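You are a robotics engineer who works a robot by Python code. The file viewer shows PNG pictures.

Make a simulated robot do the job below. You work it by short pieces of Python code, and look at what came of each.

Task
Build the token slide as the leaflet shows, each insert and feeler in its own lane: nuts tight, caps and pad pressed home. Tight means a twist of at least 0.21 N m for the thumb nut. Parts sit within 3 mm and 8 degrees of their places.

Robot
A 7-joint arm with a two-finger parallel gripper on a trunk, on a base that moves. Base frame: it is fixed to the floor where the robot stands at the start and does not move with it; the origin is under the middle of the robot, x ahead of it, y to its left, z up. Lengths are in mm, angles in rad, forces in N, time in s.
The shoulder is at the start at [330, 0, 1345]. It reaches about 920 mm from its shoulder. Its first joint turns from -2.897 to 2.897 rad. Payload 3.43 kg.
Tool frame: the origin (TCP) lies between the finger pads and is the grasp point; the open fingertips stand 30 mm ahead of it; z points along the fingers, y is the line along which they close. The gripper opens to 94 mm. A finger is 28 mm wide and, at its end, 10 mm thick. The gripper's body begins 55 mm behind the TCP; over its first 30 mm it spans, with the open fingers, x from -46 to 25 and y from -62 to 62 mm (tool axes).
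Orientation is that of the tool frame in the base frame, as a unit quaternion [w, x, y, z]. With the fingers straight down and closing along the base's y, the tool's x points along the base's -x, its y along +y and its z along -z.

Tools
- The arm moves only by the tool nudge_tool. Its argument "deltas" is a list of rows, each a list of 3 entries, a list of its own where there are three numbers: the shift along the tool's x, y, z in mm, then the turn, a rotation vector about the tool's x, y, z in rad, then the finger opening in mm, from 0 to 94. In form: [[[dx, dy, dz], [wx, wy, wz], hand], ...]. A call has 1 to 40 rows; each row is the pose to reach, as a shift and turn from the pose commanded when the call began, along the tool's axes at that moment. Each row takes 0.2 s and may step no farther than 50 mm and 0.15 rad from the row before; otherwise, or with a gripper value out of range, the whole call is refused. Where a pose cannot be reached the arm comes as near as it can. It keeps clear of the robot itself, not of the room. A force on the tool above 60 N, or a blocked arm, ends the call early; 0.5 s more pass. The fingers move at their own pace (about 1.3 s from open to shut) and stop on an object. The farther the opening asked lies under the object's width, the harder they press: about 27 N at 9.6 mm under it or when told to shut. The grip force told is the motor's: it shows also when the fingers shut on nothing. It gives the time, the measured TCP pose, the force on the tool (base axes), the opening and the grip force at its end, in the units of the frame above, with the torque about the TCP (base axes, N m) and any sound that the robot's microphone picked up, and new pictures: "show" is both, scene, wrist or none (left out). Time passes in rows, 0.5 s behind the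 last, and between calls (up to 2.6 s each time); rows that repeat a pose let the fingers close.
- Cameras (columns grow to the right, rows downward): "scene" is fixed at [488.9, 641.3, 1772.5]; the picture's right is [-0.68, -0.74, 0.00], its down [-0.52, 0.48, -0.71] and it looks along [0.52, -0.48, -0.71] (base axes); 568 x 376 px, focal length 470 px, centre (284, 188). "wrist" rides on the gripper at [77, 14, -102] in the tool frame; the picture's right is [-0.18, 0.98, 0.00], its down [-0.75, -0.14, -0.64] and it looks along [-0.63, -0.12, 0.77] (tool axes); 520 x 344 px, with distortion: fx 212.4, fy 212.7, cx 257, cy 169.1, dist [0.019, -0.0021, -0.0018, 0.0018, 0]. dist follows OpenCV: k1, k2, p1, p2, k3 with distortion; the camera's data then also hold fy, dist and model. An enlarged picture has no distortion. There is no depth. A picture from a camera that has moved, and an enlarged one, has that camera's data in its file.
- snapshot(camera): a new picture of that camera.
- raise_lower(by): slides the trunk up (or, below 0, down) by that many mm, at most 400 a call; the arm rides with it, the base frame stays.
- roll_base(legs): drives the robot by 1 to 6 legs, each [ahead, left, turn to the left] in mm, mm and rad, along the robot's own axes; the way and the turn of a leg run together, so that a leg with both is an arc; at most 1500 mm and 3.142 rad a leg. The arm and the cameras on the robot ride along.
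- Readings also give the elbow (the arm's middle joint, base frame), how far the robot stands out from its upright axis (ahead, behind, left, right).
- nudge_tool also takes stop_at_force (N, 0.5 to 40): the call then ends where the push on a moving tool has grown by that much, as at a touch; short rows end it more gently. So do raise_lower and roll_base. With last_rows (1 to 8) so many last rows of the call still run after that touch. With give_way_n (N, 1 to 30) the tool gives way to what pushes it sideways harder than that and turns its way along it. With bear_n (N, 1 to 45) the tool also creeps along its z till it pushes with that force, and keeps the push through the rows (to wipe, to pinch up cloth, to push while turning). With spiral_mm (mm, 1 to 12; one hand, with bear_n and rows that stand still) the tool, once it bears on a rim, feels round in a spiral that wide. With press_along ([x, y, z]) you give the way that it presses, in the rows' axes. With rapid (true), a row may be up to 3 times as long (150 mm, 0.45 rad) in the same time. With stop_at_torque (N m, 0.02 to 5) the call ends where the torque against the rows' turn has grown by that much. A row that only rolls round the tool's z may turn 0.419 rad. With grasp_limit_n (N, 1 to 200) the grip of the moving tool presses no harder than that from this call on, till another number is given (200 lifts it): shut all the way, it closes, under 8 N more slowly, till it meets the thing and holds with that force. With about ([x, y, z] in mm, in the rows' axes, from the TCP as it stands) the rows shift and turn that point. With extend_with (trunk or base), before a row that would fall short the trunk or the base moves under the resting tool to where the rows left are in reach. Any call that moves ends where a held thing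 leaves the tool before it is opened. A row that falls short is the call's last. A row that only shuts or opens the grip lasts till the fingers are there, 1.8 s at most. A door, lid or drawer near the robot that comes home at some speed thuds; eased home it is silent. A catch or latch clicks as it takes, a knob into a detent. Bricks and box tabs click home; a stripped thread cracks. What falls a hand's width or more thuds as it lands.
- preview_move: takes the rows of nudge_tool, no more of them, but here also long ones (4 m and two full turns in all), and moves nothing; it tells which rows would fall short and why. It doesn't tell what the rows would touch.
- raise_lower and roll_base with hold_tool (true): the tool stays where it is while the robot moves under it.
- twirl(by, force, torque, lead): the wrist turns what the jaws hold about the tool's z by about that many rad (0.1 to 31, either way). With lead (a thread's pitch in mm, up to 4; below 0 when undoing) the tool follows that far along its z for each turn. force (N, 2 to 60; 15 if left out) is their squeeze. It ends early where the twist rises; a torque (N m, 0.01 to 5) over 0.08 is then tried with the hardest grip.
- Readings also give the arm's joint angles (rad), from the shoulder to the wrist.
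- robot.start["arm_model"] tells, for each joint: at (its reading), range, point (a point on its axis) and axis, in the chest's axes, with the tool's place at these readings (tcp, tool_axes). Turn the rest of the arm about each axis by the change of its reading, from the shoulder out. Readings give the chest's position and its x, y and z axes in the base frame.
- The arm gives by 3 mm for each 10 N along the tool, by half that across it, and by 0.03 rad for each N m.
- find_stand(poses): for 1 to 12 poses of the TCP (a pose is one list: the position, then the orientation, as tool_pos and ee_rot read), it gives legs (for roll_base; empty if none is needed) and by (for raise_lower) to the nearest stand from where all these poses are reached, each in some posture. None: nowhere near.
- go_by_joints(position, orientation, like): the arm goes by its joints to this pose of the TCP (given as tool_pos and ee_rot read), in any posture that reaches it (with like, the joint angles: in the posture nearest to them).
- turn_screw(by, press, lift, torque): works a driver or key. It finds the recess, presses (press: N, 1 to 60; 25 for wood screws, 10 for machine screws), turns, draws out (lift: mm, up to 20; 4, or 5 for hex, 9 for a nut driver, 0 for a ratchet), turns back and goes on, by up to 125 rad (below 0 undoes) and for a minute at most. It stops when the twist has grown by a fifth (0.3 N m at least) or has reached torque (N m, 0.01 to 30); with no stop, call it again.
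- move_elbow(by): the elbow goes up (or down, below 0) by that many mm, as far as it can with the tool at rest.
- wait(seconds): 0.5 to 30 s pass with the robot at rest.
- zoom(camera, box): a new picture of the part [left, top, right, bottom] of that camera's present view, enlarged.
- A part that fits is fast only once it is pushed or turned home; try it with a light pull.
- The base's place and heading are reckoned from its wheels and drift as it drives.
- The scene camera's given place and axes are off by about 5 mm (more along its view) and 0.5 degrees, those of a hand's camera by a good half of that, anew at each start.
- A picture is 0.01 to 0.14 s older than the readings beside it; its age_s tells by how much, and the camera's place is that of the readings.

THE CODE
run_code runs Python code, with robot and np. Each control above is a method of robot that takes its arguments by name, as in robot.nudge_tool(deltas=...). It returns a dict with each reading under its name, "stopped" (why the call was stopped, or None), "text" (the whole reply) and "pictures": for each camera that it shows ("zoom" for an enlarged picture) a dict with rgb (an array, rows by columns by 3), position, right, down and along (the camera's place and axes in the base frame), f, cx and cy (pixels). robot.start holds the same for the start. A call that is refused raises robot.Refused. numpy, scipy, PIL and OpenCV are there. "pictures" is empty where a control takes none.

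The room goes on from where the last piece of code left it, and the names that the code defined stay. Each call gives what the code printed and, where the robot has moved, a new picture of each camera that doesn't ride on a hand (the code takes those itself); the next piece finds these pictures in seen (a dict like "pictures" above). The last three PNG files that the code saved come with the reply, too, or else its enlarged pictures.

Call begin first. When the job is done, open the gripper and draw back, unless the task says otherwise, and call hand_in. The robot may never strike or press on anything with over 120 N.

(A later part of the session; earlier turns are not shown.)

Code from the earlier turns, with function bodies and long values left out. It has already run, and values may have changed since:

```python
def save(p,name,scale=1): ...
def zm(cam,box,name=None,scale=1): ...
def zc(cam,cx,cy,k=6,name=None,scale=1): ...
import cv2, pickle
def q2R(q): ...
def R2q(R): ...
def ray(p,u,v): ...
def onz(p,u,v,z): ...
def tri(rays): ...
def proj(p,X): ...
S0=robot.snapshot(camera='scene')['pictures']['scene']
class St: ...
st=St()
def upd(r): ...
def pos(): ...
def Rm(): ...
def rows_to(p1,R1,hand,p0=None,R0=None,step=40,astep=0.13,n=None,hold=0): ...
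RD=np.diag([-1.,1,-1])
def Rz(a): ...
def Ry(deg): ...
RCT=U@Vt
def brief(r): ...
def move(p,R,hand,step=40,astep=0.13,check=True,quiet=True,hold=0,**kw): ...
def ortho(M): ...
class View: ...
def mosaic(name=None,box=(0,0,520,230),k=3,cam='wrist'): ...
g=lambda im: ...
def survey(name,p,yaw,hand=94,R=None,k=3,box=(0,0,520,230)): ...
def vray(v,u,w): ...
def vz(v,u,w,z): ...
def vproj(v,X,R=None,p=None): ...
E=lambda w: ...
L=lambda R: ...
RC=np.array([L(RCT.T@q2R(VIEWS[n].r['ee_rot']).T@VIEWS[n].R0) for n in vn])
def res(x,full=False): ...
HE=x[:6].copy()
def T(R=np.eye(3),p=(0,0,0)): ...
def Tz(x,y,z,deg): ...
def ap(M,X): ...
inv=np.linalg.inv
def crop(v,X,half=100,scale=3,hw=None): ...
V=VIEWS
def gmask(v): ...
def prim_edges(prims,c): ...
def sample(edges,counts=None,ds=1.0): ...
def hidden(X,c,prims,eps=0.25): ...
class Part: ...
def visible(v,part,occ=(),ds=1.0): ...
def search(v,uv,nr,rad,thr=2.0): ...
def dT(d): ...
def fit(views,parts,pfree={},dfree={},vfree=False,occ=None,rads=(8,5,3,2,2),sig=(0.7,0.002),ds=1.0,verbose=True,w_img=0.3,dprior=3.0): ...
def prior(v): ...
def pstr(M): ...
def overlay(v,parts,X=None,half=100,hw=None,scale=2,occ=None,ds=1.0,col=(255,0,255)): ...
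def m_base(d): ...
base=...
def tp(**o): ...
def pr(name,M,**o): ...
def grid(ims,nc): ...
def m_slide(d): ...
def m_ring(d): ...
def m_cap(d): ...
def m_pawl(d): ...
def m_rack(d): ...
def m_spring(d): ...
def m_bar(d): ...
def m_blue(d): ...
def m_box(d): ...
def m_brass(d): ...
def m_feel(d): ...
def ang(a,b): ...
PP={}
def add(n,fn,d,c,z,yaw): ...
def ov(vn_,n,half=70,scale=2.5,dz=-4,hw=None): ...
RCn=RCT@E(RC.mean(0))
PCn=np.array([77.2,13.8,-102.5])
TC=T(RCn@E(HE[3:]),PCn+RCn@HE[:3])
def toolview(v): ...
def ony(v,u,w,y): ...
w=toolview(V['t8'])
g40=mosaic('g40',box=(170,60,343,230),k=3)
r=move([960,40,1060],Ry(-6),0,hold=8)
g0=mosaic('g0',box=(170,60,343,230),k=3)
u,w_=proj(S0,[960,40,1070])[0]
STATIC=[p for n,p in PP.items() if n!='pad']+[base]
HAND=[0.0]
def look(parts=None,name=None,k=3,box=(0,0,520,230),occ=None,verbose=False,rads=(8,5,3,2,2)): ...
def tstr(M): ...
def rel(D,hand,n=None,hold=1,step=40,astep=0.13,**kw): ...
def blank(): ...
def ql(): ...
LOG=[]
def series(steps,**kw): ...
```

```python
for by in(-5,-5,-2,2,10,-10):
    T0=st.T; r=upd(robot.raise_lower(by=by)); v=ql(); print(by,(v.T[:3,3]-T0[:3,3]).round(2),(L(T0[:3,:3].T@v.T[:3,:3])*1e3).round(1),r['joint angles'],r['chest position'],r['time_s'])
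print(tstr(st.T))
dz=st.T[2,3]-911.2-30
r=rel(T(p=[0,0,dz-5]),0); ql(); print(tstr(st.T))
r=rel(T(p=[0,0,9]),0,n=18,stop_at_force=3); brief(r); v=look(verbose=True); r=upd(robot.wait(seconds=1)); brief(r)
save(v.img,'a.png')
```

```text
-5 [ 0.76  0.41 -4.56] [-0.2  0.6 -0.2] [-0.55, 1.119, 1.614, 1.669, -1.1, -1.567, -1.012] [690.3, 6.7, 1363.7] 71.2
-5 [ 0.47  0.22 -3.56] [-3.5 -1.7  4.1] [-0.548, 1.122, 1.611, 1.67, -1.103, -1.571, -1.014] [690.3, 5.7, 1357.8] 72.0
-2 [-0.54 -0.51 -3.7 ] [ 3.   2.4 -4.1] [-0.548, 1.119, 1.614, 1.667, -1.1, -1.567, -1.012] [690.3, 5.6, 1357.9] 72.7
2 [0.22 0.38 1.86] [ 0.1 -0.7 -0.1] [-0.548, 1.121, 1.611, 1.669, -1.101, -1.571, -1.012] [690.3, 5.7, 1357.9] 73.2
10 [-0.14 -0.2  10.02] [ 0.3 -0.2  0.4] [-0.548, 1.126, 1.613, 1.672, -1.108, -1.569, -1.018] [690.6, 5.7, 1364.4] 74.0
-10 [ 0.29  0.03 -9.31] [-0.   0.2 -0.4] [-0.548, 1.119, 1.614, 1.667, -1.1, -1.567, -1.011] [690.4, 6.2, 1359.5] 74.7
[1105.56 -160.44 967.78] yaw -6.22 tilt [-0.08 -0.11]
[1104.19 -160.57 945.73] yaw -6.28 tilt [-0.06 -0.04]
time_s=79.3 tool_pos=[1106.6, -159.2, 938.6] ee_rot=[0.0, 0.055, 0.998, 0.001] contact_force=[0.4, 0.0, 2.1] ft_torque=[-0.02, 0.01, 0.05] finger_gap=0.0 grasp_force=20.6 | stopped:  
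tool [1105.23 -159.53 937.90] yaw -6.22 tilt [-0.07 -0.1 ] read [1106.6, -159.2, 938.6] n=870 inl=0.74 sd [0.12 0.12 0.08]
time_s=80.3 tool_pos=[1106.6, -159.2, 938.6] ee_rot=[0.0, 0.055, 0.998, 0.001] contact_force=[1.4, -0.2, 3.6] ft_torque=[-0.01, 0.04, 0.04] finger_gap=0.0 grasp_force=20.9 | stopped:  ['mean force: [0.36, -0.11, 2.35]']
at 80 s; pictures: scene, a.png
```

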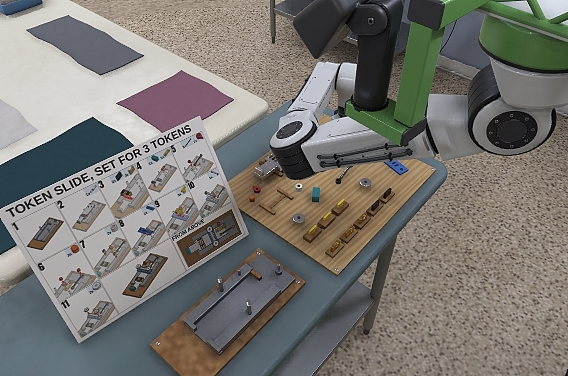

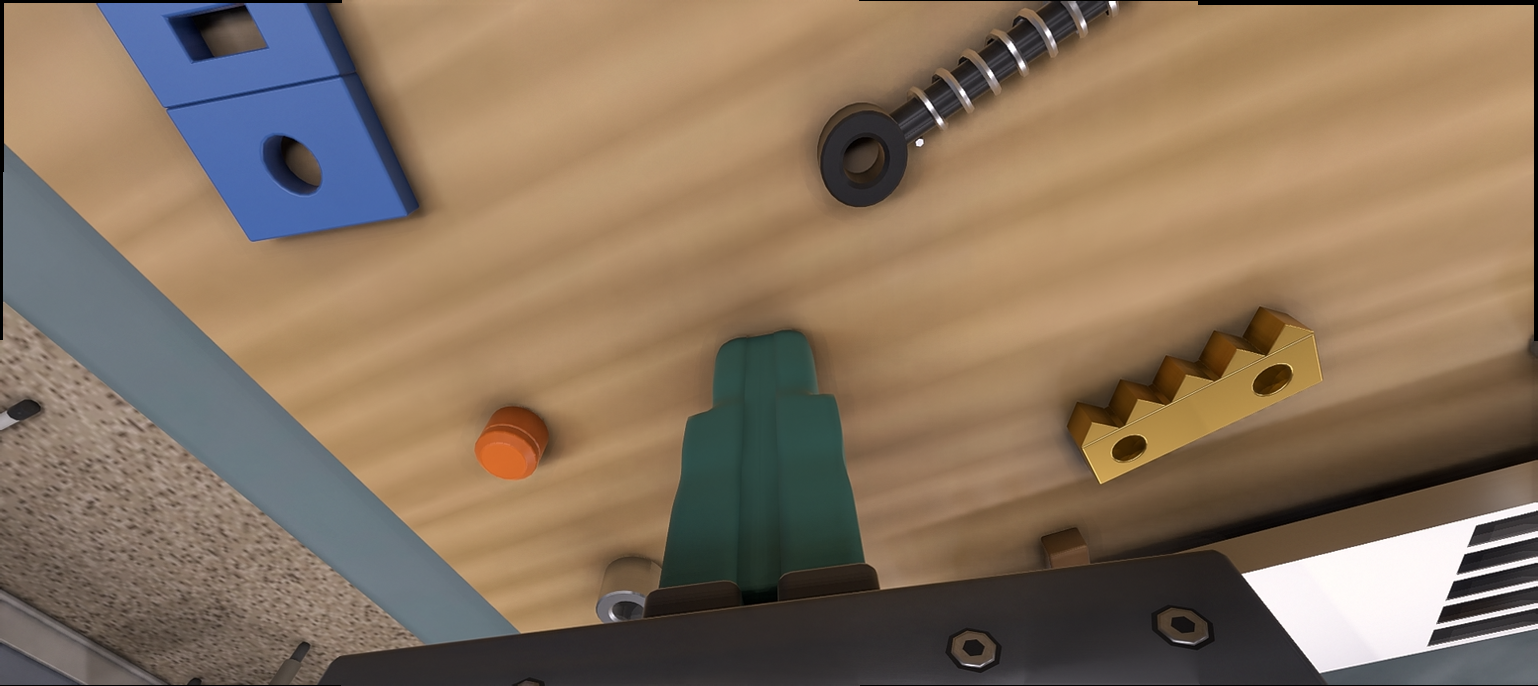

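```python
TIP=26.7; ZT=911.2
r=rel(T(p=[0,0,-80]),0)
br=np.array([1069.0,221.7,907.3]); bl=onz(S0,79,342,907.3); print('bl',bl,onz(S0,249,234,907.3))
e1=(bl-br)/np.linalg.norm(bl-br); o,d=ray(S0,199,117); tr=o+d*((br-o)@e1)/(d@e1); print('top right',tr,np.linalg.norm(tr-br))
print('back foot',vz(V['t0'],1395,498,903), vz(V['t0'],1237,522,903),vz(V['t7'],340,574,903))
print(st.r['text'])
zc('scene',320,150,2.5,'a.png',2)
```

```text
bl [1082.1    642.394  907.3  ] [1067.605  223.695  907.3  ]
top right [1225.664  216.822 1158.213] 295.8455390537548
back foot [1256.668  301.08   903.   ] [1259.481  223.701  903.   ] [1263.078  216.287  903.   ]
time_s: 81.2
tool_pos: [1105.1, -159.4, 1015.8]
ee_rot: [0.001, 0.054, 0.999, 0.0]
contact_force: [0.5, 0.4, 0.4]
ft_torque: [0.01, 0.01, 0.05]
finger_gap: 0.0
grasp_force: 20.3
joint angles: [-0.545, 1.171, 1.541, 1.731, -1.162, -1.653, -1.045]
elbow: [980.0, 152.6, 1216.9]
joints allow a turn about the tool's z of: [4.014, -2.269]
trunk travel left (down, up): [-556.0, 54.0]
robot x, y, heading: [338.2, 0.0, 0.005]
stands out: [870.0, 429.0, 290.0, 295.0]
chest position: [690.2, 5.6, 1357.0]
chest axes: [[0.9999, 0.0066, -0.0153], [-0.0066, 1.0, 0.0], [0.0153, 0.0001, 0.9999]]
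at 81 s; pictures: scene, a.png
```

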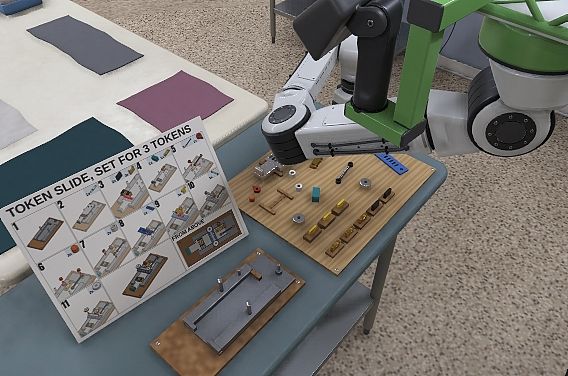

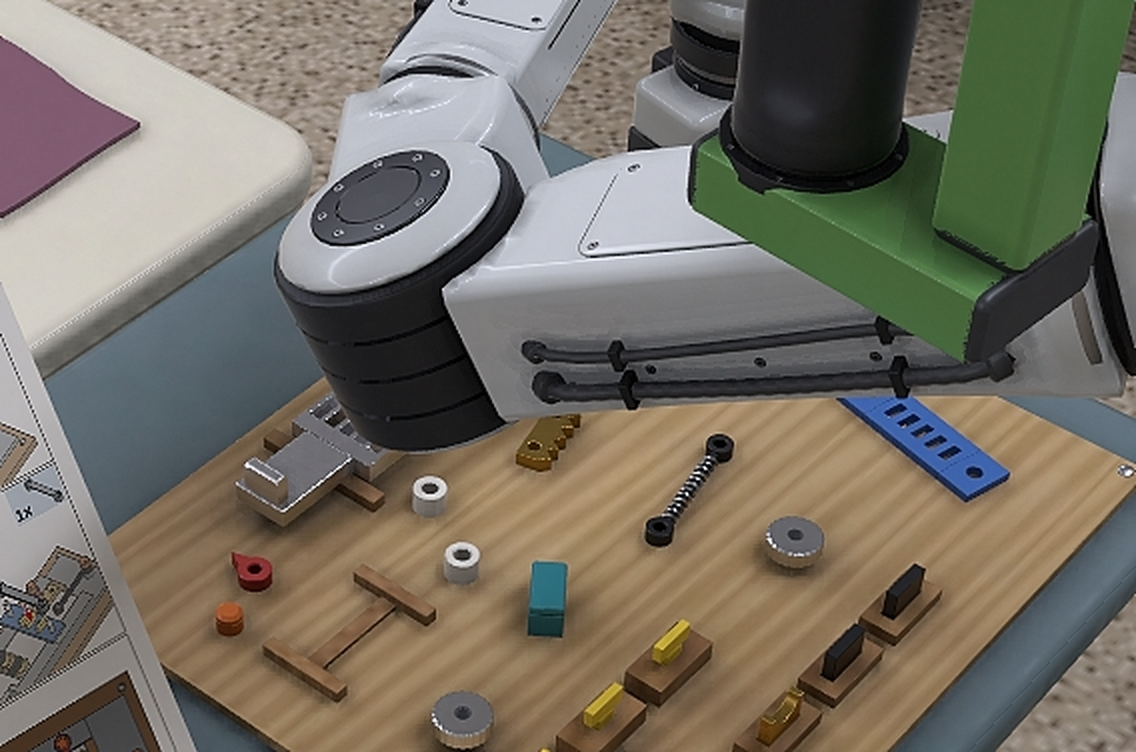

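```python
def readT(): return T(Rm(),pos())
def leafdist(P):
    P=np.atleast_2d(P); tri_=np.array([[1067,905],[1226,1160],[1265,903]],np.float32)
    d2=np.array([max(-cv2.pointPolygonTest(tri_,(float(p[0]),float(p[2])),True),0) for p in P]); dy=np.maximum(215-P[:,1],0)
    return np.hypot(d2,dy).min()
def armclear():
    el=np.array(st.r['elbow']); wr=pos()-205*Rm()[:,2]; t=np.linspace(0,1,20)[:,None]
    return dict(forearm=round(leafdist(el+(wr-el)*t)),hand=round(leafdist(wr+(pos()-55*Rm()[:,2]-wr)*t)))
def TT(p,yaw): return T(Ry(yaw),p)
def yawof(M): return np.degrees(np.arctan2(M[1,0],M[0,0]))
def fly(Td,hand,zsafe=None,hold=1):
    """free move by the readings: up, across, down"""
    if zsafe is not None:
        if pos()[2]<zsafe-3: move([*pos()[:2],zsafe],Rm(),HAND[0])
        y0=yawof(Rm()@RD.T); y1=yawof(Td[:3,:3]@RD.T)
        y0=(y0+225)%360-225; y1=(y1+225)%360-225
        if abs(y1-y0)>150: move([*((pos()[:2]+Td[:2,3])/2),zsafe],Ry((y0+y1)/2),hand)
        move([*Td[:2,3],max(zsafe,Td[2,3])],Td[:3,:3],hand)
    r=move(Td[:3,3],Td[:3,:3],hand,hold=hold); HAND[0]=hand; st.T=readT(); return r
def err(Td):
    e=st.T[:3,3]-Td[:3,3]; w=L(st.T[:3,:3]@Td[:3,:3].T); return e,w
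def descend(Td,hs,hand,lk=None,verbose=True,**kw):
    lk=lk or look
    for h in hs:
        Th=T(p=[0,0,h])@Td; r=rel(inv(st.T)@Th,hand,**kw); v=lk(); e,w=err(Th)
        if verbose: print(f'h={h} err',e.round(2),np.degrees(w).round(2),'F',r['contact_force'],f"n={v.f['n']} inl={v.f['inl']:.2f}")
        if r['stopped']: break
    HAND[0]=hand
    return v
sl=PP['slide']
Tg=TT(ap(sl.M,[61,0,-4.5+TIP]),yawof(sl.M))
fly(T(p=[0,0,45])@Tg,70,zsafe=1030); print(armclear(),st.r['joint angles'],st.r['elbow'])
v=look(verbose=True)
v=descend(Tg,[20,8,0],70,stop_at_force=8)
save(overlay(v,[sl],scale=1,ds=2),'a.png')
```

```text
{'forearm': 199, 'hand': 244} [-0.707, 1.304, 1.649, 1.433, -1.3, -1.45, 0.717] [966.6, 212.1, 1259.3]
tool [1203.53 -30.08 995.77] yaw -83.75 tilt [-0.02 -0.38] read [1203.9, -28.6, 995.6] n=1618 inl=0.87 sd [0.1  0.13 0.11]
h=20 err [ 0.81  1.2  -0.15] [-0.3   0.04  0.1 ] F [-0.2, 0.3, -0.5] n=1349 inl=0.86
h=8 err [ 0.62 -0.58  0.21] [ 0.07 -0.23 -0.39] F [-0.8, 0.1, -0.5] n=1247 inl=0.84
h=0 err [-0.65  0.45 -0.4 ] [ 0.04 -0.23  0.11] F [0.0, 0.3, -0.4] n=1176 inl=0.83
at 89 s; pictures: scene, a.png
```

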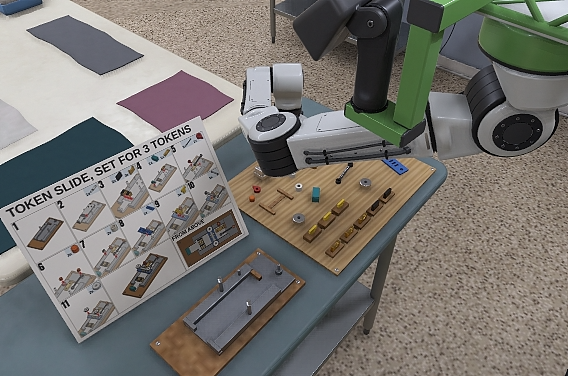

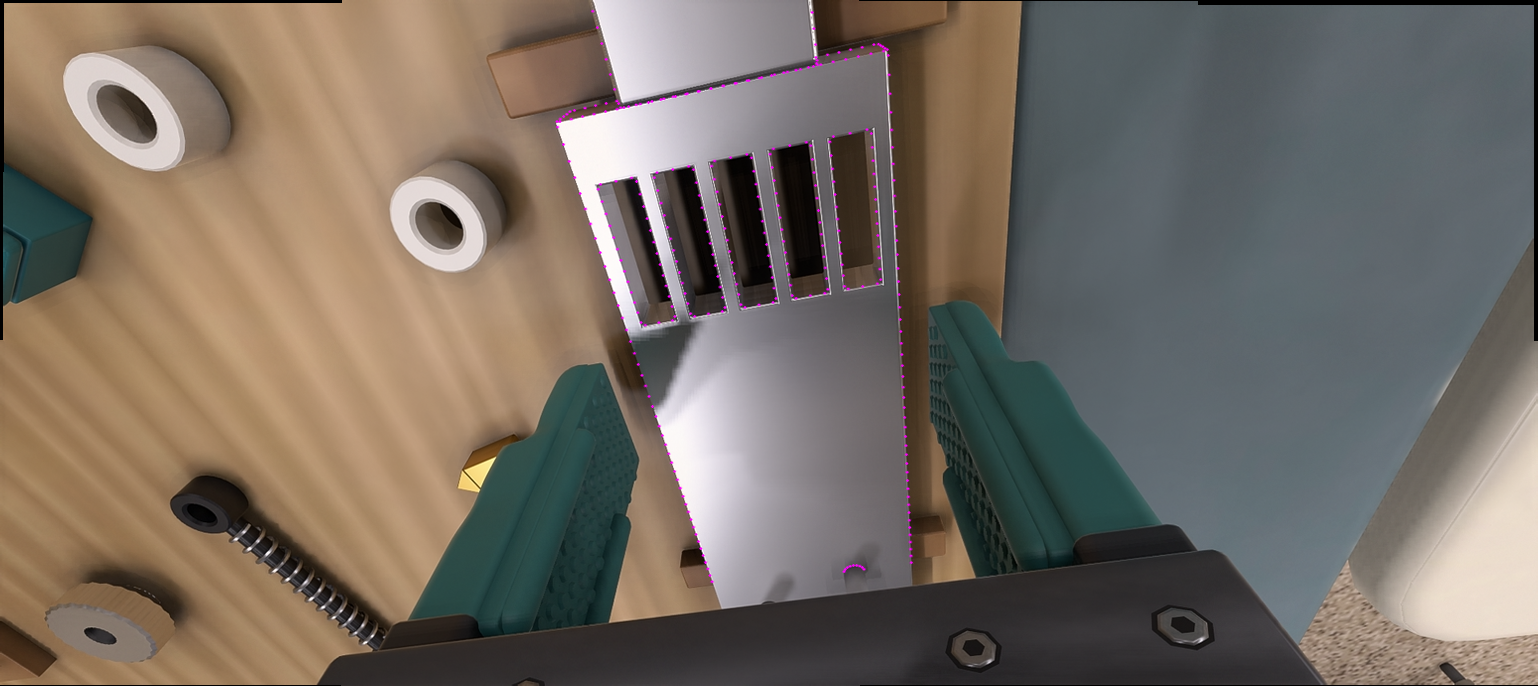

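```python
def grip(to,via=None,**kw):
    rows=([[[0,0,0],[0,0,0],float(via)]]*2 if via else [])+[[[0,0,0],[0,0,0],float(to)]]*3
    r=upd(robot.nudge_tool(deltas=rows,**kw)); HAND[0]=to; brief(r); return r
def F(t=1.0):
    r=upd(robot.wait(seconds=t)); return np.array(r['mean force']),np.array(r['ft_torque'])
print(F())
grip(40,via=58)
STATIC=[p for p in STATIC if p is not sl]
v=look(occ=STATIC+[sl],verbose=True)
fit([v],[sl],{'slide':'xyzabc'},rads=(6,4,3,2)); G=inv(v.T)@sl.M; print('in hand',G[:3,3],np.degrees(L(RD.T@G[:3,:3])))
r=rel(T(p=[0,0,-12]),40,n=6); brief(r); print(F())
v=look(occ=STATIC+[sl],verbose=True); sl.M=v.T@G
fit([v],[sl],{'slide':'xyzabc'},rads=(10,6,4,3,2)); G=inv(v.T)@sl.M; print('in hand',G[:3,3],np.degrees(L(RD.T@G[:3,:3])))
save(overlay(v,[sl],scale=1,ds=2),'a.png')
```

```text
(array([-0.02,  0.07,  0.3 ]), array([ 0.03,  0.  , -0.02]))
time_s=91.9 tool_pos=[1202.5, -28.2, 952.7] ee_rot=[0.002, 0.667, 0.745, 0.001] contact_force=[1.0, 0.1, 1.3] ft_torque=[0.04, 0.08, 0.05] finger_gap=55.4 grasp_force=26.8 | stopped:  ['mean force: [0.28, 0.03, 0.06]']
tool [1203.12 -29.08 951.95] yaw -83.76 tilt [-0.15 -0.02] read [1202.5, -28.2, 952.7] n=627 inl=0.83 sd [0.15 0.16 0.2 ]
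fit: n=588 inl=0.79 rms=0.37
   slide [1195.82 31.05 930.35] yaw -83.78 tilt [0.13 0.  ] {}
in hand [60.562 -0.778 21.599] [-0.279  0.003 -0.026]
time_s=93.4 tool_pos=[1203.5, -27.9, 964.3] ee_rot=[0.0, 0.667, 0.745, 0.0] contact_force=[-1.1, 0.0, -2.7] ft_torque=[0.03, -0.02, 0.0] finger_gap=55.4 grasp_force=27.1 | stopped:  
(array([ 0.  ,  0.05, -3.14]), array([ 0.01, -0.02, -0.03]))
tool [1202.82 -28.87 964.28] yaw -83.73 tilt [-0.09 -0.06] read [1203.6, -28.0, 964.0] n=657 inl=0.82 sd [0.16 0.18 0.21]
fit: n=582 inl=0.69 rms=0.41
   slide [1195.76 31.33 943.07] yaw -83.87 tilt [ 1.03 -0.21] {}
in hand [60.593 -0.473 21.256] [-1.093  0.273 -0.138]
at 94 s; pictures: scene, a.png
```

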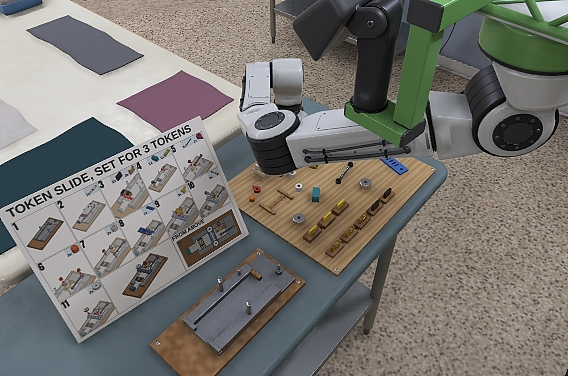

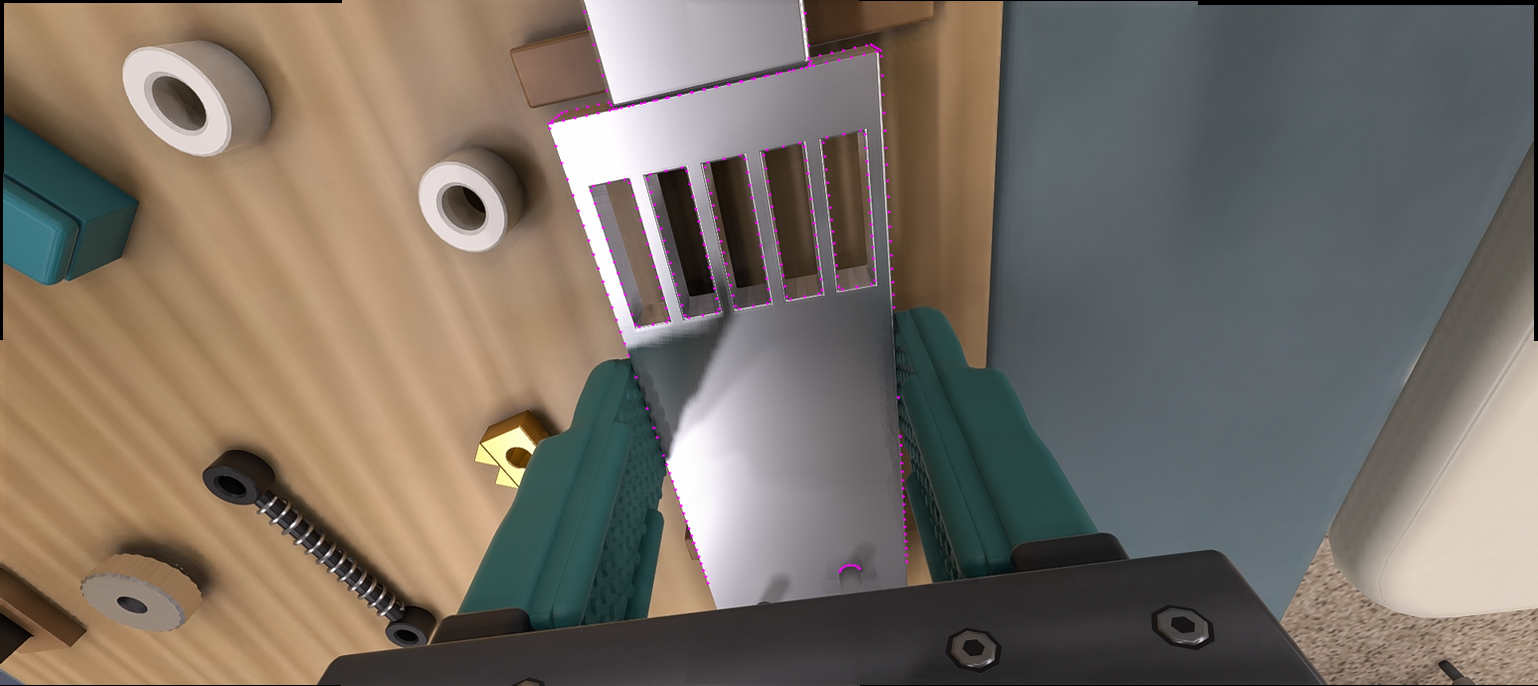

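```python
def m_slide2(d):
    o=[('boxt',0,d.L,-d.w,d.w,-d.h,0),('boxt',d.xn,0,-d.wn,d.wn,-d.h,0),('box',d.t0,d.t1,-d.tw,d.tw,0,d.th)]
    return o+m_slide(d)[3:]
sl.fn=m_slide2
def hires(box,k=5):
    w=mosaic(box=box,k=k); w.R=st.v.R.copy(); w.p=st.v.p.copy(); w.T=st.v.T.copy(); return w
w=hires((170,0,330,205))
G=T(RD,[60.56,-0.7,21.65]); sl.M=w.T@G
fit([w],[sl],{'slide':'xyc'},{'slide':['w','wn','s0','s1','sw','pitch']},rads=(5,3,2,1.5),ds=0.5); G=inv(w.T)@sl.M; print('in hand',G[:3,3],np.degrees(L(RD.T@G[:3,:3])))
save(overlay(w,[sl],X=ap(sl.M,[28,0,0]),half=300,hw=360,scale=1.6,ds=2),'a.png')
```

```text
fit: n=927 inl=0.96 rms=0.17
   slide [1195.59 31.26 942.68] yaw -83.79 tilt [-0.09 -0.06] {'w': 28.05, 'wn': 16.66, 's0': 10.77, 's1': 37.83, 'sw': 3.81, 'pitch': 10.49}
in hand [60.545 -0.656 21.65 ] [-0.    -0.    -0.063]
at 94 s; pictures: a.png
```

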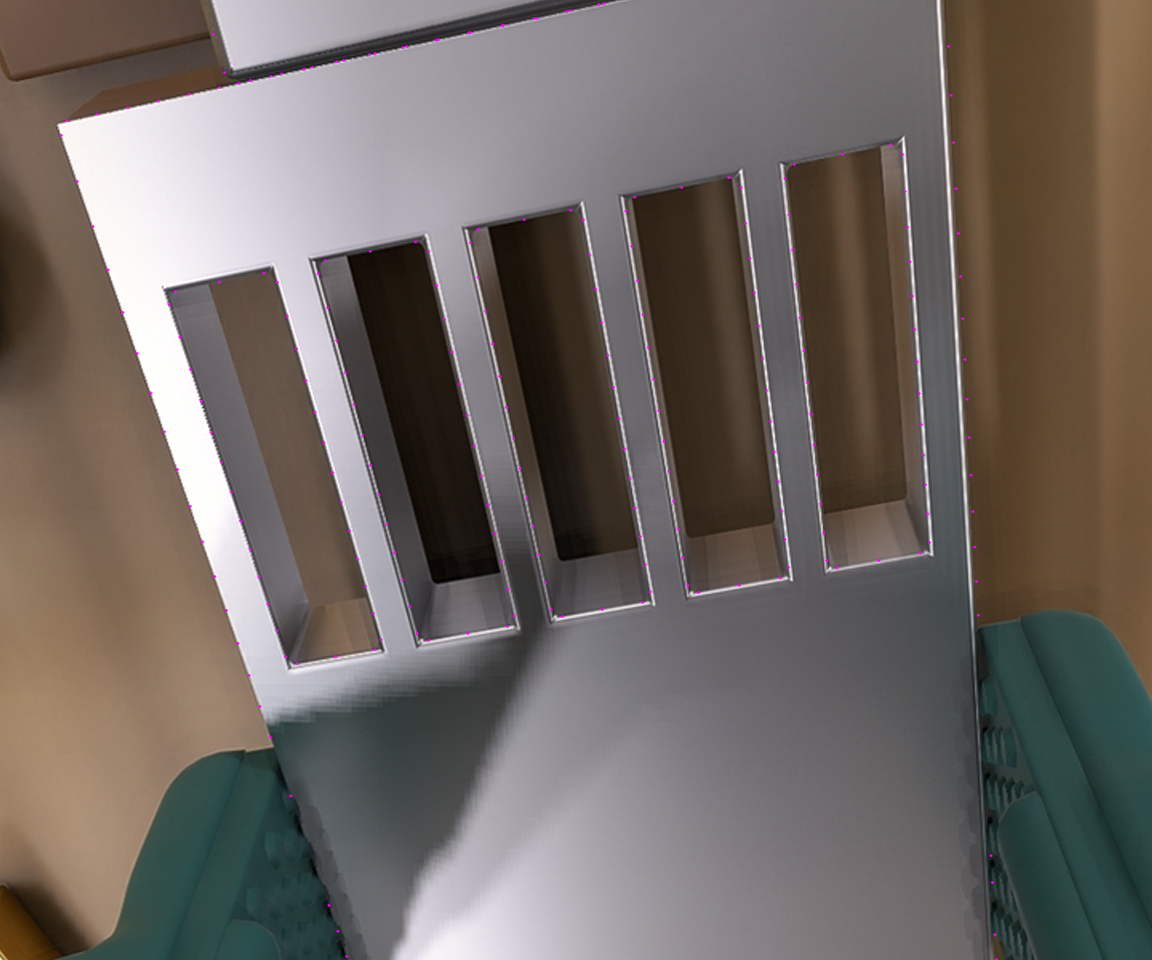

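```python
class Held(Part):
    """a part that rides with the tool; its world pose follows st.T"""
def look(parts=None,name=None,k=3,box=(0,0,520,230),occ=None,verbose=False,rads=(8,5,3,2,2)):
    v=mosaic(name,box=box,k=k); v.R,v.p=prior(v)
    parts=STATIC if parts is None else parts; occ=list(STATIC if occ is None else occ)
    if HELD:
        HELD[0].M=T(v.R,v.p)@inv(TC)@HELD[1]; occ.append(HELD[0])
    f=fit([v],parts,vfree=True,verbose=False,occ=occ,rads=rads)
    v.T=T(v.R,v.p)@inv(TC); v.f=f; st.v=v; st.T=v.T.copy()
    if HELD: HELD[0].M=v.T@HELD[1]
    if verbose: print('tool',tstr(v.T),'read',st.r['tool_pos'],f"n={f['n']} inl={f['inl']:.2f}",'sd',f['sd'][:3].round(2))
    return v
HELD=[sl,G]
Sdes=base.M@T(p=[-87.2,0,-0.8]); Td=Sdes@inv(G); print(tstr(Td))
move([1203,-29,1040],Ry(-83.8),40,step=25); move([950,60,1040],Ry(-83.8),40,step=25); move([*Td[:2,3],1040],Td[:3,:3],40,step=25,hold=1); print(armclear())
v=look(verbose=True)
v=descend(Td,[50,30,20],40,stop_at_force=6)
save(overlay(v,[base,sl],scale=1,ds=2),'a.png')
```

```text
[932.27 393.80 956.22] yaw -83.77 tilt [-0. -0.]
{'forearm': 296, 'hand': 217}
tool [932.41 393.42 1041.29] yaw -83.77 tilt [ 0.07 -0.01] read [931.2, 393.8, 1042.3] n=250 inl=0.78 sd [0.36 0.31 0.26]
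h=50 err [-0.19 -0.04 -0.5 ] [ 0.03  0.17 -0.09] F [0.5, 0.2, -3.6] n=336 inl=0.79
h=30 err [-0.23  1.03  0.16] [-0.05 -0.03  0.01] F [0.4, -0.4, -2.4] n=360 inl=0.73
h=20 err [-0.37 -0.37  1.56] [-0.03  0.04 -0.02] F [-1.0, -0.2, -2.9] n=357 inl=0.77
at 106 s; pictures: scene, a.png
```

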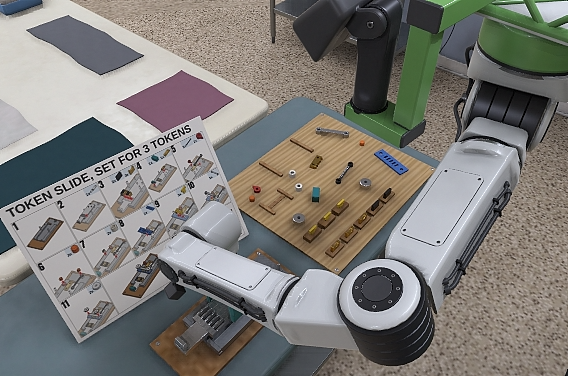

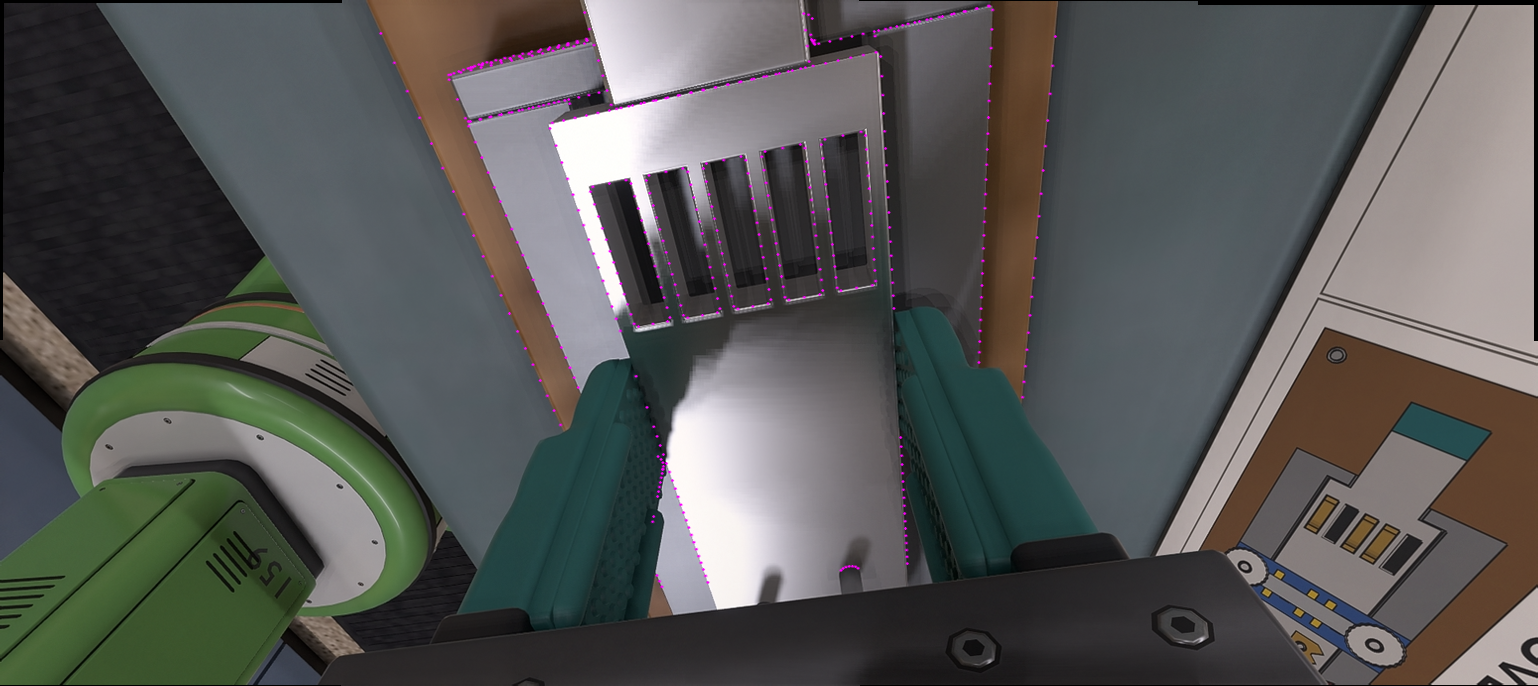

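```python
def fine(Td,h0,h1,hand,tol=0.25,atol=0.3,gain=0.6,nmax=10,dz=1.0,lk=None,sf=5,verbose=True):
    """step down from where we are to h1 above Td, correcting sideways till within tol"""
    lk=lk or look
    for i in range(nmax):
        e,w=err(Td); h=e[2]
        if h<=h0 and np.abs(Td[:3,:3].T@[e[0],e[1],0])[:2].max()<tol and abs(np.degrees(w[2]))<atol: return True
        hz=max(h1,min(h-dz,h0)) if h>h1 else h1
        dw=np.array([-gain*e[0],-gain*e[1],hz-h]); R=st.T[:3,:3]
        wc=np.where(np.abs(w)>0.002,-gain*w,0)
        r=rel(T(E(R.T@wc),R.T@dw),hand,n=max(2,int(abs(hz-h)/2)),stop_at_force=sf); v=lk(); e,w=err(Td)
        if verbose: print(f' fine {i} err',e.round(2),np.degrees(w).round(2),'F',r['contact_force'],f"n={v.f['n']} inl={v.f['inl']:.2f}")
        if r['stopped']: return False
    e,w=err(Td); return bool(np.abs(e[:2]).max()<tol)
ok=fine(Td,16,13.5,40); print(ok)
w=hires((170,0,330,100),k=5); fit([w],[sl],{'slide':'xyc'},rads=(3,2,1.5),ds=0.5); G2=inv(w.T)@sl.M; print(G2[:3,3])
save(overlay(w,[base,sl],scale=1.4,ds=1),'a.png')
```

```text
fine 0 err [ 0.35  0.77 14.71] [0.06 0.02 0.05] F [0.3, 0.6, -3.1] n=361 inl=0.67
 fine 1 err [-0.35 -0.56 13.99] [-0.02  0.09 -0.02] F [-0.3, 0.0, -3.6] n=349 inl=0.72
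 fine 2 err [ 0.85 -0.46 13.03] [ 0.01 -0.02  0.01] F [-0.1, -0.6, -2.7] n=355 inl=0.74
 fine 3 err [-0.68 -0.59 13.43] [-0.07 -0.06 -0.  ] F [0.8, -1.2, -3.1] n=371 inl=0.74
 fine 4 err [ 0.12  0.36 13.52] [-0.06  0.07  0.03] F [-0.4, -1.1, -3.0] n=366 inl=0.73
 fine 5 err [ 0.1   0.19 13.48] [-0.07  0.04  0.02] F [-0.9, 0.0, -3.0] n=354 inl=0.74
True
fit: n=760 inl=0.93 rms=0.25
   slide [925.12 454.09 947.99] yaw -83.75 tilt [0.04 0.07] {}
[60.551 -0.647 21.65 ]
at 110 s; pictures: scene, a.png
```

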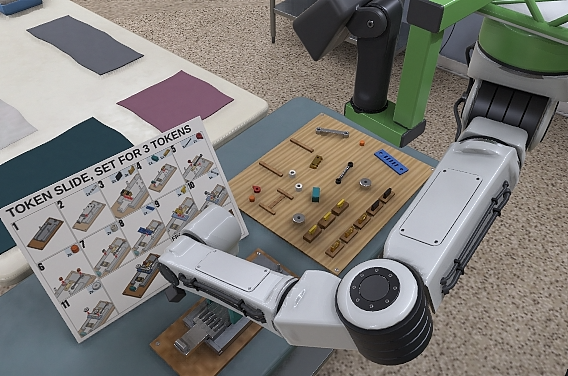

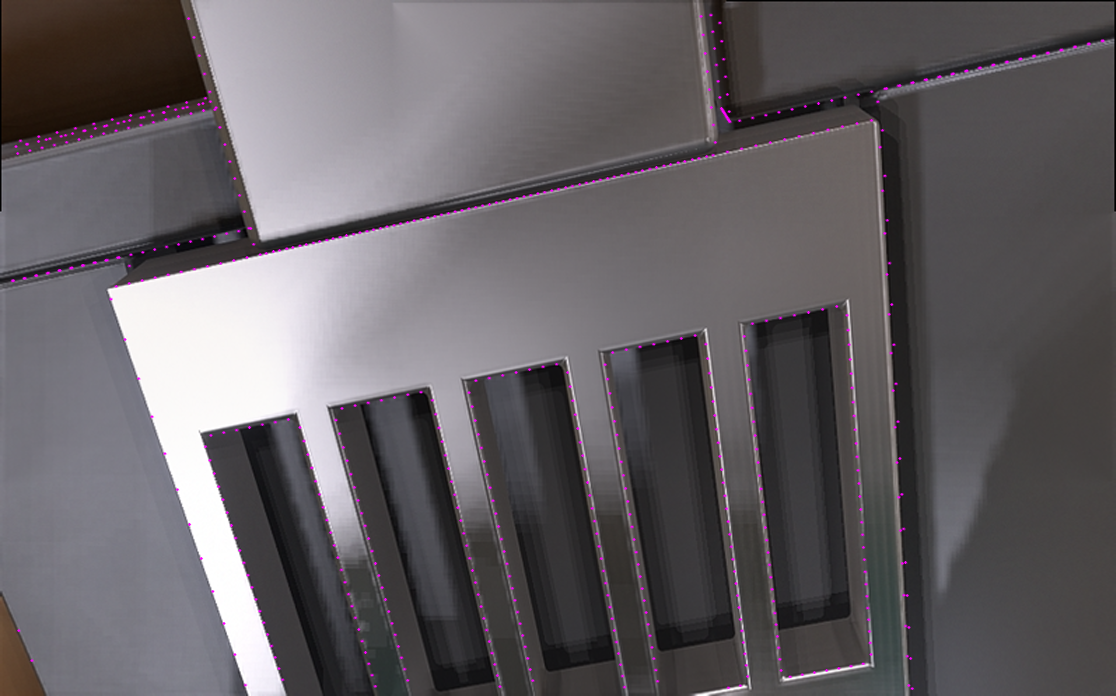

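```python
def push(dz,hand,sf=3,step=0.7,hold=1,**kw):
    R=st.T[:3,:3]; r=rel(T(p=R.T@[0,0,-dz]),hand,n=int(min(39-hold,max(2,np.ceil(abs(dz)/step)))),stop_at_force=sf,hold=hold,**kw); return r
r=push(3.5,40); v=look(); e,w_=err(Td); print(e.round(2),r['contact_force'],r['ft_torque'],r['stopped'])
if not r['stopped']:
    r=push(e[2]-6.3,40); v=look(); e,w_=err(Td); print(e.round(2),r['contact_force'],r['ft_torque'],r['stopped'])
print(F())
w=hires((170,0,330,100),k=5); save(overlay(w,[base,sl],scale=1.2,ds=1),'a.png')
u=proj(S0,ap(base.M,[-60,0,0]))[0]; zc('scene',*u,6,'b.png',1.5)
```

```text
[ 0.56  0.7  10.91] [1.3, 0.4, -2.2] [-0.01, 0.03, 0.01] None
time_s=114.0 tool_pos=[930.4, 394.8, 962.6] ee_rot=[0.001, 0.667, 0.745, 0.0] contact_force=[-0.1, 0.1, -4.0] ft_torque=[0.06, -0.02, -0.03] finger_gap=55.4 grasp_force=26.8 | stopped: stopped in row 8: the force on the tool changed by as much as was asked; the commanded pose now lies on the row's line, as far along as the tool got ["stopped in row 8: the force on the tool changed by as much as was asked; the commanded pose now lies on the row's line, as far along as the tool got"]
[-0.39 -0.74  6.47] [-0.1, 0.1, -4.0] [0.06, -0.02, -0.03] stopped in row 8: the force on the tool changed by as much as was asked; the commanded pose now lies on the row's line, as far along as the tool got
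(array([-0.06,  0.13, -3.11]), array([0.03, 0.01, 0.01]))
at 115 s; pictures: scene, a.png, b.png
```

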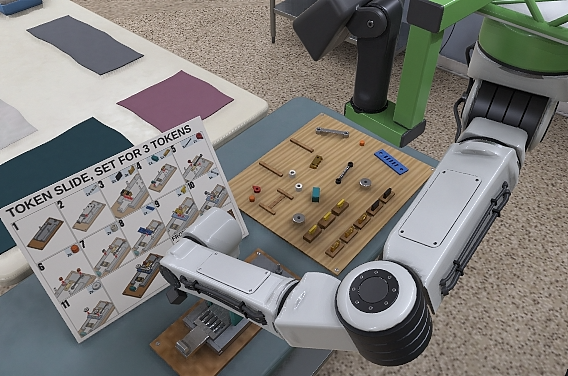

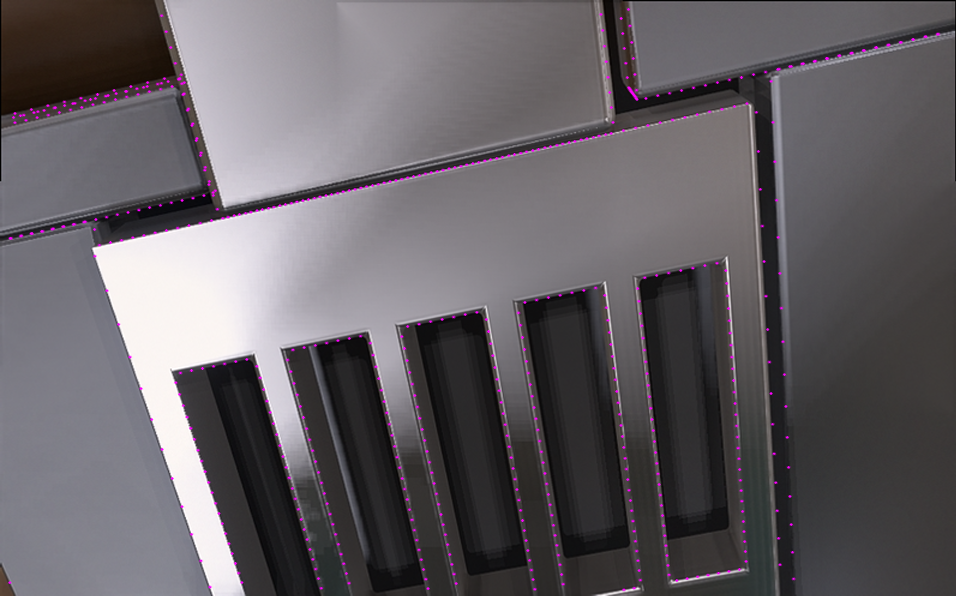

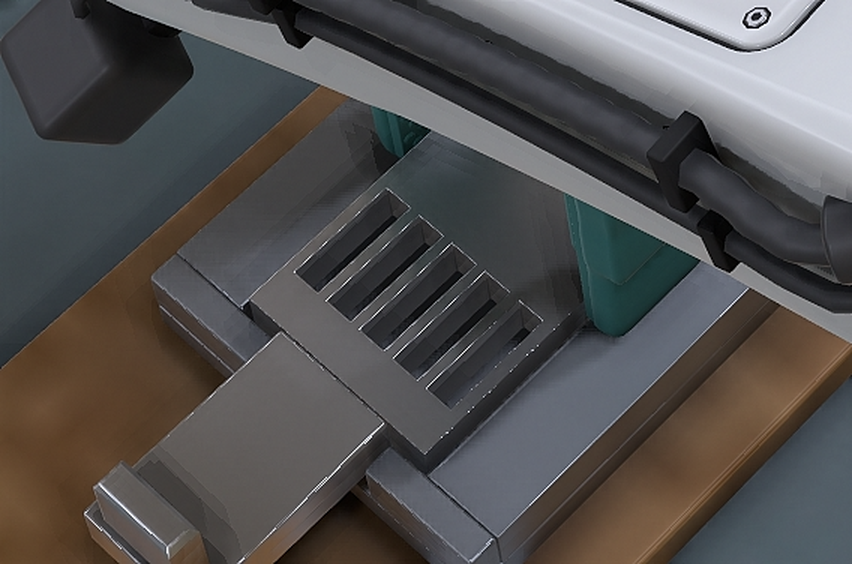

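```python
grip(62); HELD=[]
r=rel(T(p=[0,0,-15]),62,n=5); r=rel(T(p=[0,0,-60]),62)
sl.M=Sdes.copy(); v=look(occ=STATIC+[sl],verbose=True)
fit([v],[sl],{'slide':'xyzabc'},occ=[sl,base],rads=(6,4,3,2)); print('slide in base',pstr(inv(base.M)@sl.M))
save(overlay(v,[base,sl],scale=1,ds=2),'a.png'); V['s1']=v
```

```text
time_s=115.9 tool_pos=[930.4, 394.9, 962.9] ee_rot=[0.0, 0.667, 0.745, -0.001] contact_force=[0.2, 0.0, 0.7] ft_torque=[0.0, 0.0, 0.0] finger_gap=61.7 grasp_force=0.1 | stopped:  ['mean force: [-0.16, -0.24, -0.99]']
tool [931.85 392.93 1037.98] yaw -83.69 tilt [ 0.17 -0.04] read [931.1, 393.7, 1037.3] n=1066 inl=0.83 sd [0.26 0.22 0.19]
fit: n=775 inl=0.91 rms=0.35
   slide [925.18 454.19 933.88] yaw -83.84 tilt [0.21 0.29] {}
slide in base [-87.45 0.16 -1.50] yaw -0.01 tilt [-0.27  0.24]
at 118 s; pictures: scene, a.png
```

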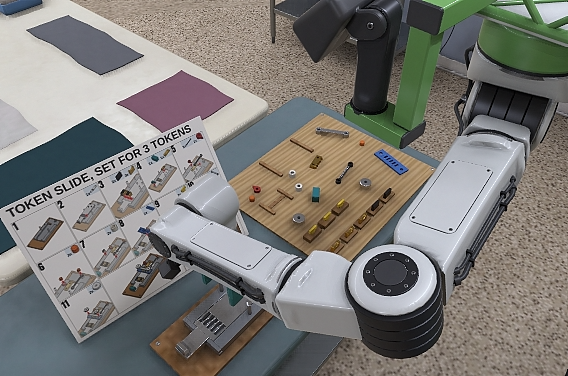

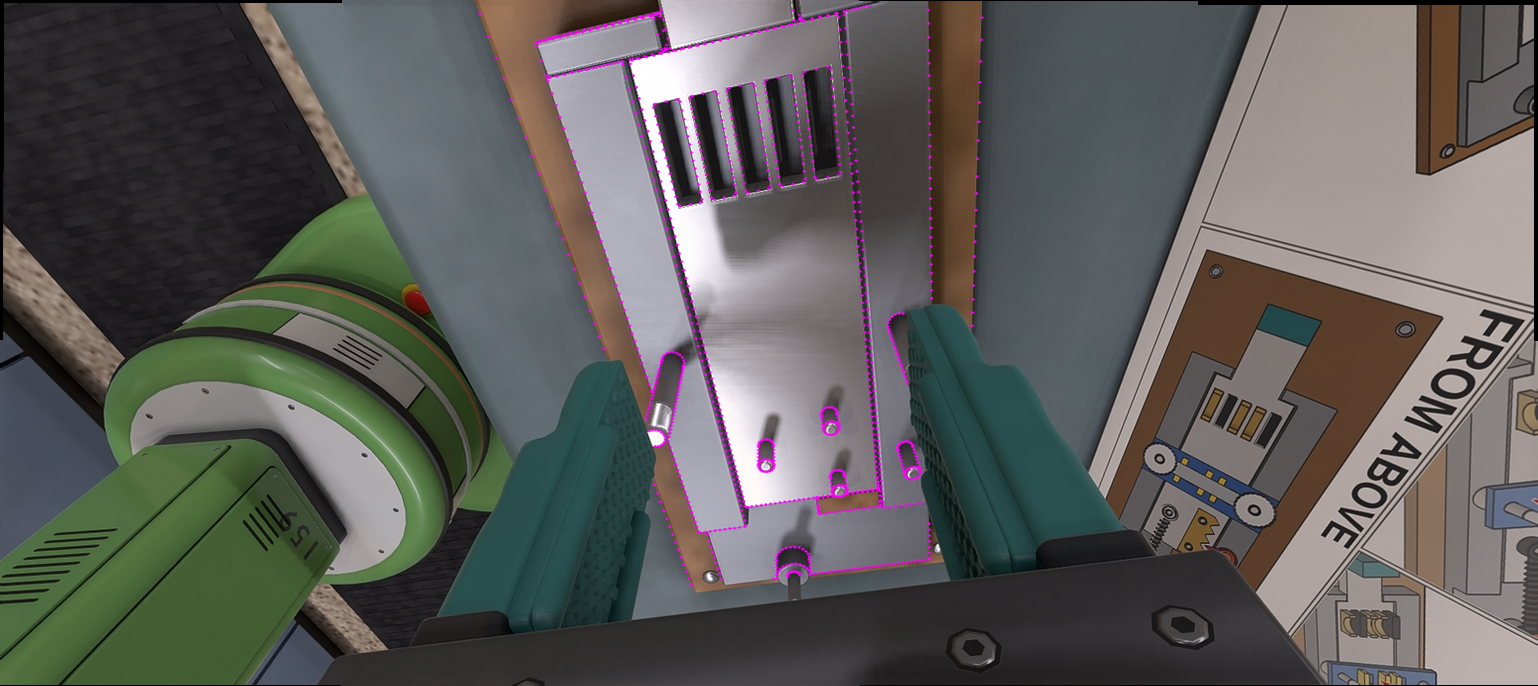

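```python
fly(TT([915,430,1025],6.2),62,zsafe=1038); V['s2']=look(occ=STATIC+[sl],verbose=True)
fly(TT([930,330,1025],6.2),62,zsafe=1025); V['s3']=look(occ=STATIC+[sl],verbose=True)
sl.M=base.M@T(p=[-87.4,0.1,-0.9])
fit([V['s1'],V['s2'],V['s3']],[sl,base],{'slide':'xyzc'},vfree=True,rads=(4,3,2,2)); print('slide in base',pstr(inv(base.M)@sl.M))
STATIC.append(sl)
# holders and rests
def m_hold(d): return [('box',-d.L,d.L,-d.w,d.w,-d.h,0)]
HO={}
for n in('i1','i2','i3','k1','k2','f1','f2','f3'):
    c=PP[n].M[:3,3]; h=6.6 if n[0]!='f' else 12
    HO['h'+n]=Part('h'+n,m_hold,dict(L=23,w=12,h=h),Tz(c[0],c[1],ZT+h,-83.7))
for k,uv in dict(a=(762,270),b=(888,235),c=(897,288),d=(779,327)).items(): print(ap(inv(PP['f3'].M),vz(V['t1'],*uv,923)).round(1))
for k,uv in dict(a=(529,113),b=(665,64),c=(686,143),d=(562,188)).items(): print(ap(inv(PP['k2'].M),vz(V['t1'],*uv,917.8)).round(1))
for k,uv in dict(a=(948,246),b=(971,243),c=(1137,193),d=(1165,190),e=(1131,319),f=(1152,318)).items(): print('H',vz(V['t0'],*uv,919.1).round(1))
for k,uv in dict(a=(1147,142),b=(1187,139),c=(738,266),d=(765,262)).items(): print('rest',vz(V['t2'],*uv,919.1).round(1))
print(vz(V['t4'],1063,42,919.1),vz(V['t4'],1062,69,919.1))
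print('tray',vz(V['t7'],1084,209,ZT),vz(V['t7'],348,548,ZT),vz(V['t3'],166,405,ZT),vz(V['t2'],600,526,ZT),vz(V['t2'],1530,303,ZT),vz(V['t2'],50,5,ZT))
save(overlay(V['s2'],[base,sl],scale=1,ds=2),'a.png'); save(overlay(V['t1'],list(HO.values()),scale=1,ds=2),'b.png')
```

```text
tool [915.60 429.01 1026.23] yaw 6.04 tilt [-0.13  0.18] read [915.7, 429.5, 1026.4] n=1626 inl=0.88 sd [0.15 0.1  0.1 ]
tool [930.06 329.75 1026.20] yaw 6.09 tilt [-0.19 -0.04] read [930.1, 330.0, 1026.7] n=2197 inl=0.89 sd [0.13 0.09 0.08]
fit: n=6402 inl=0.88 rms=0.40
   slide [925.30 454.22 934.70] yaw -83.85 tilt [0. 0.] {}
slide in base [-87.48 0.28 -0.67] yaw -0.02 tilt [0. 0.]
[ 21.9 -11.4 -15.1]
[-21.9 -10.2 -15.1]
[-21.9   8.8 -15.1]
[ 22.   10.6 -15.1]
[ 21.7 -11.1 -17.2]
[-22.8 -10.7 -17.2]
[-21.3  10.3 -17.2]
[ 22.2  10.9 -17.2]
H [1075.1   64.9  919.1]
H [1075.6   73.4  919.1]
H [1068.7  130.9  919.1]
H [1069.5  140.4  919.1]
H [1117.7  137.3  919.1]
H [1118.8  145.5  919.1]
rest [1155.6   25.9  919.1]
rest [1157.    37.3  919.1]
rest [1168.9 -100.2  919.1]
rest [1169.3  -91.1  919.1]
[1235.931   44.471  919.1  ] [1235.723   36.973  919.1  ]
tray [847.313 154.343 911.2  ] [1233.091  196.309  911.2  ] [ 896.075 -291.473  911.2  ] [1276.412 -188.286  911.2  ] [1236.568  174.319  911.2  ] [1068.066 -270.156  911.2  ]
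at 123 s; pictures: scene, a.png, b.png
```

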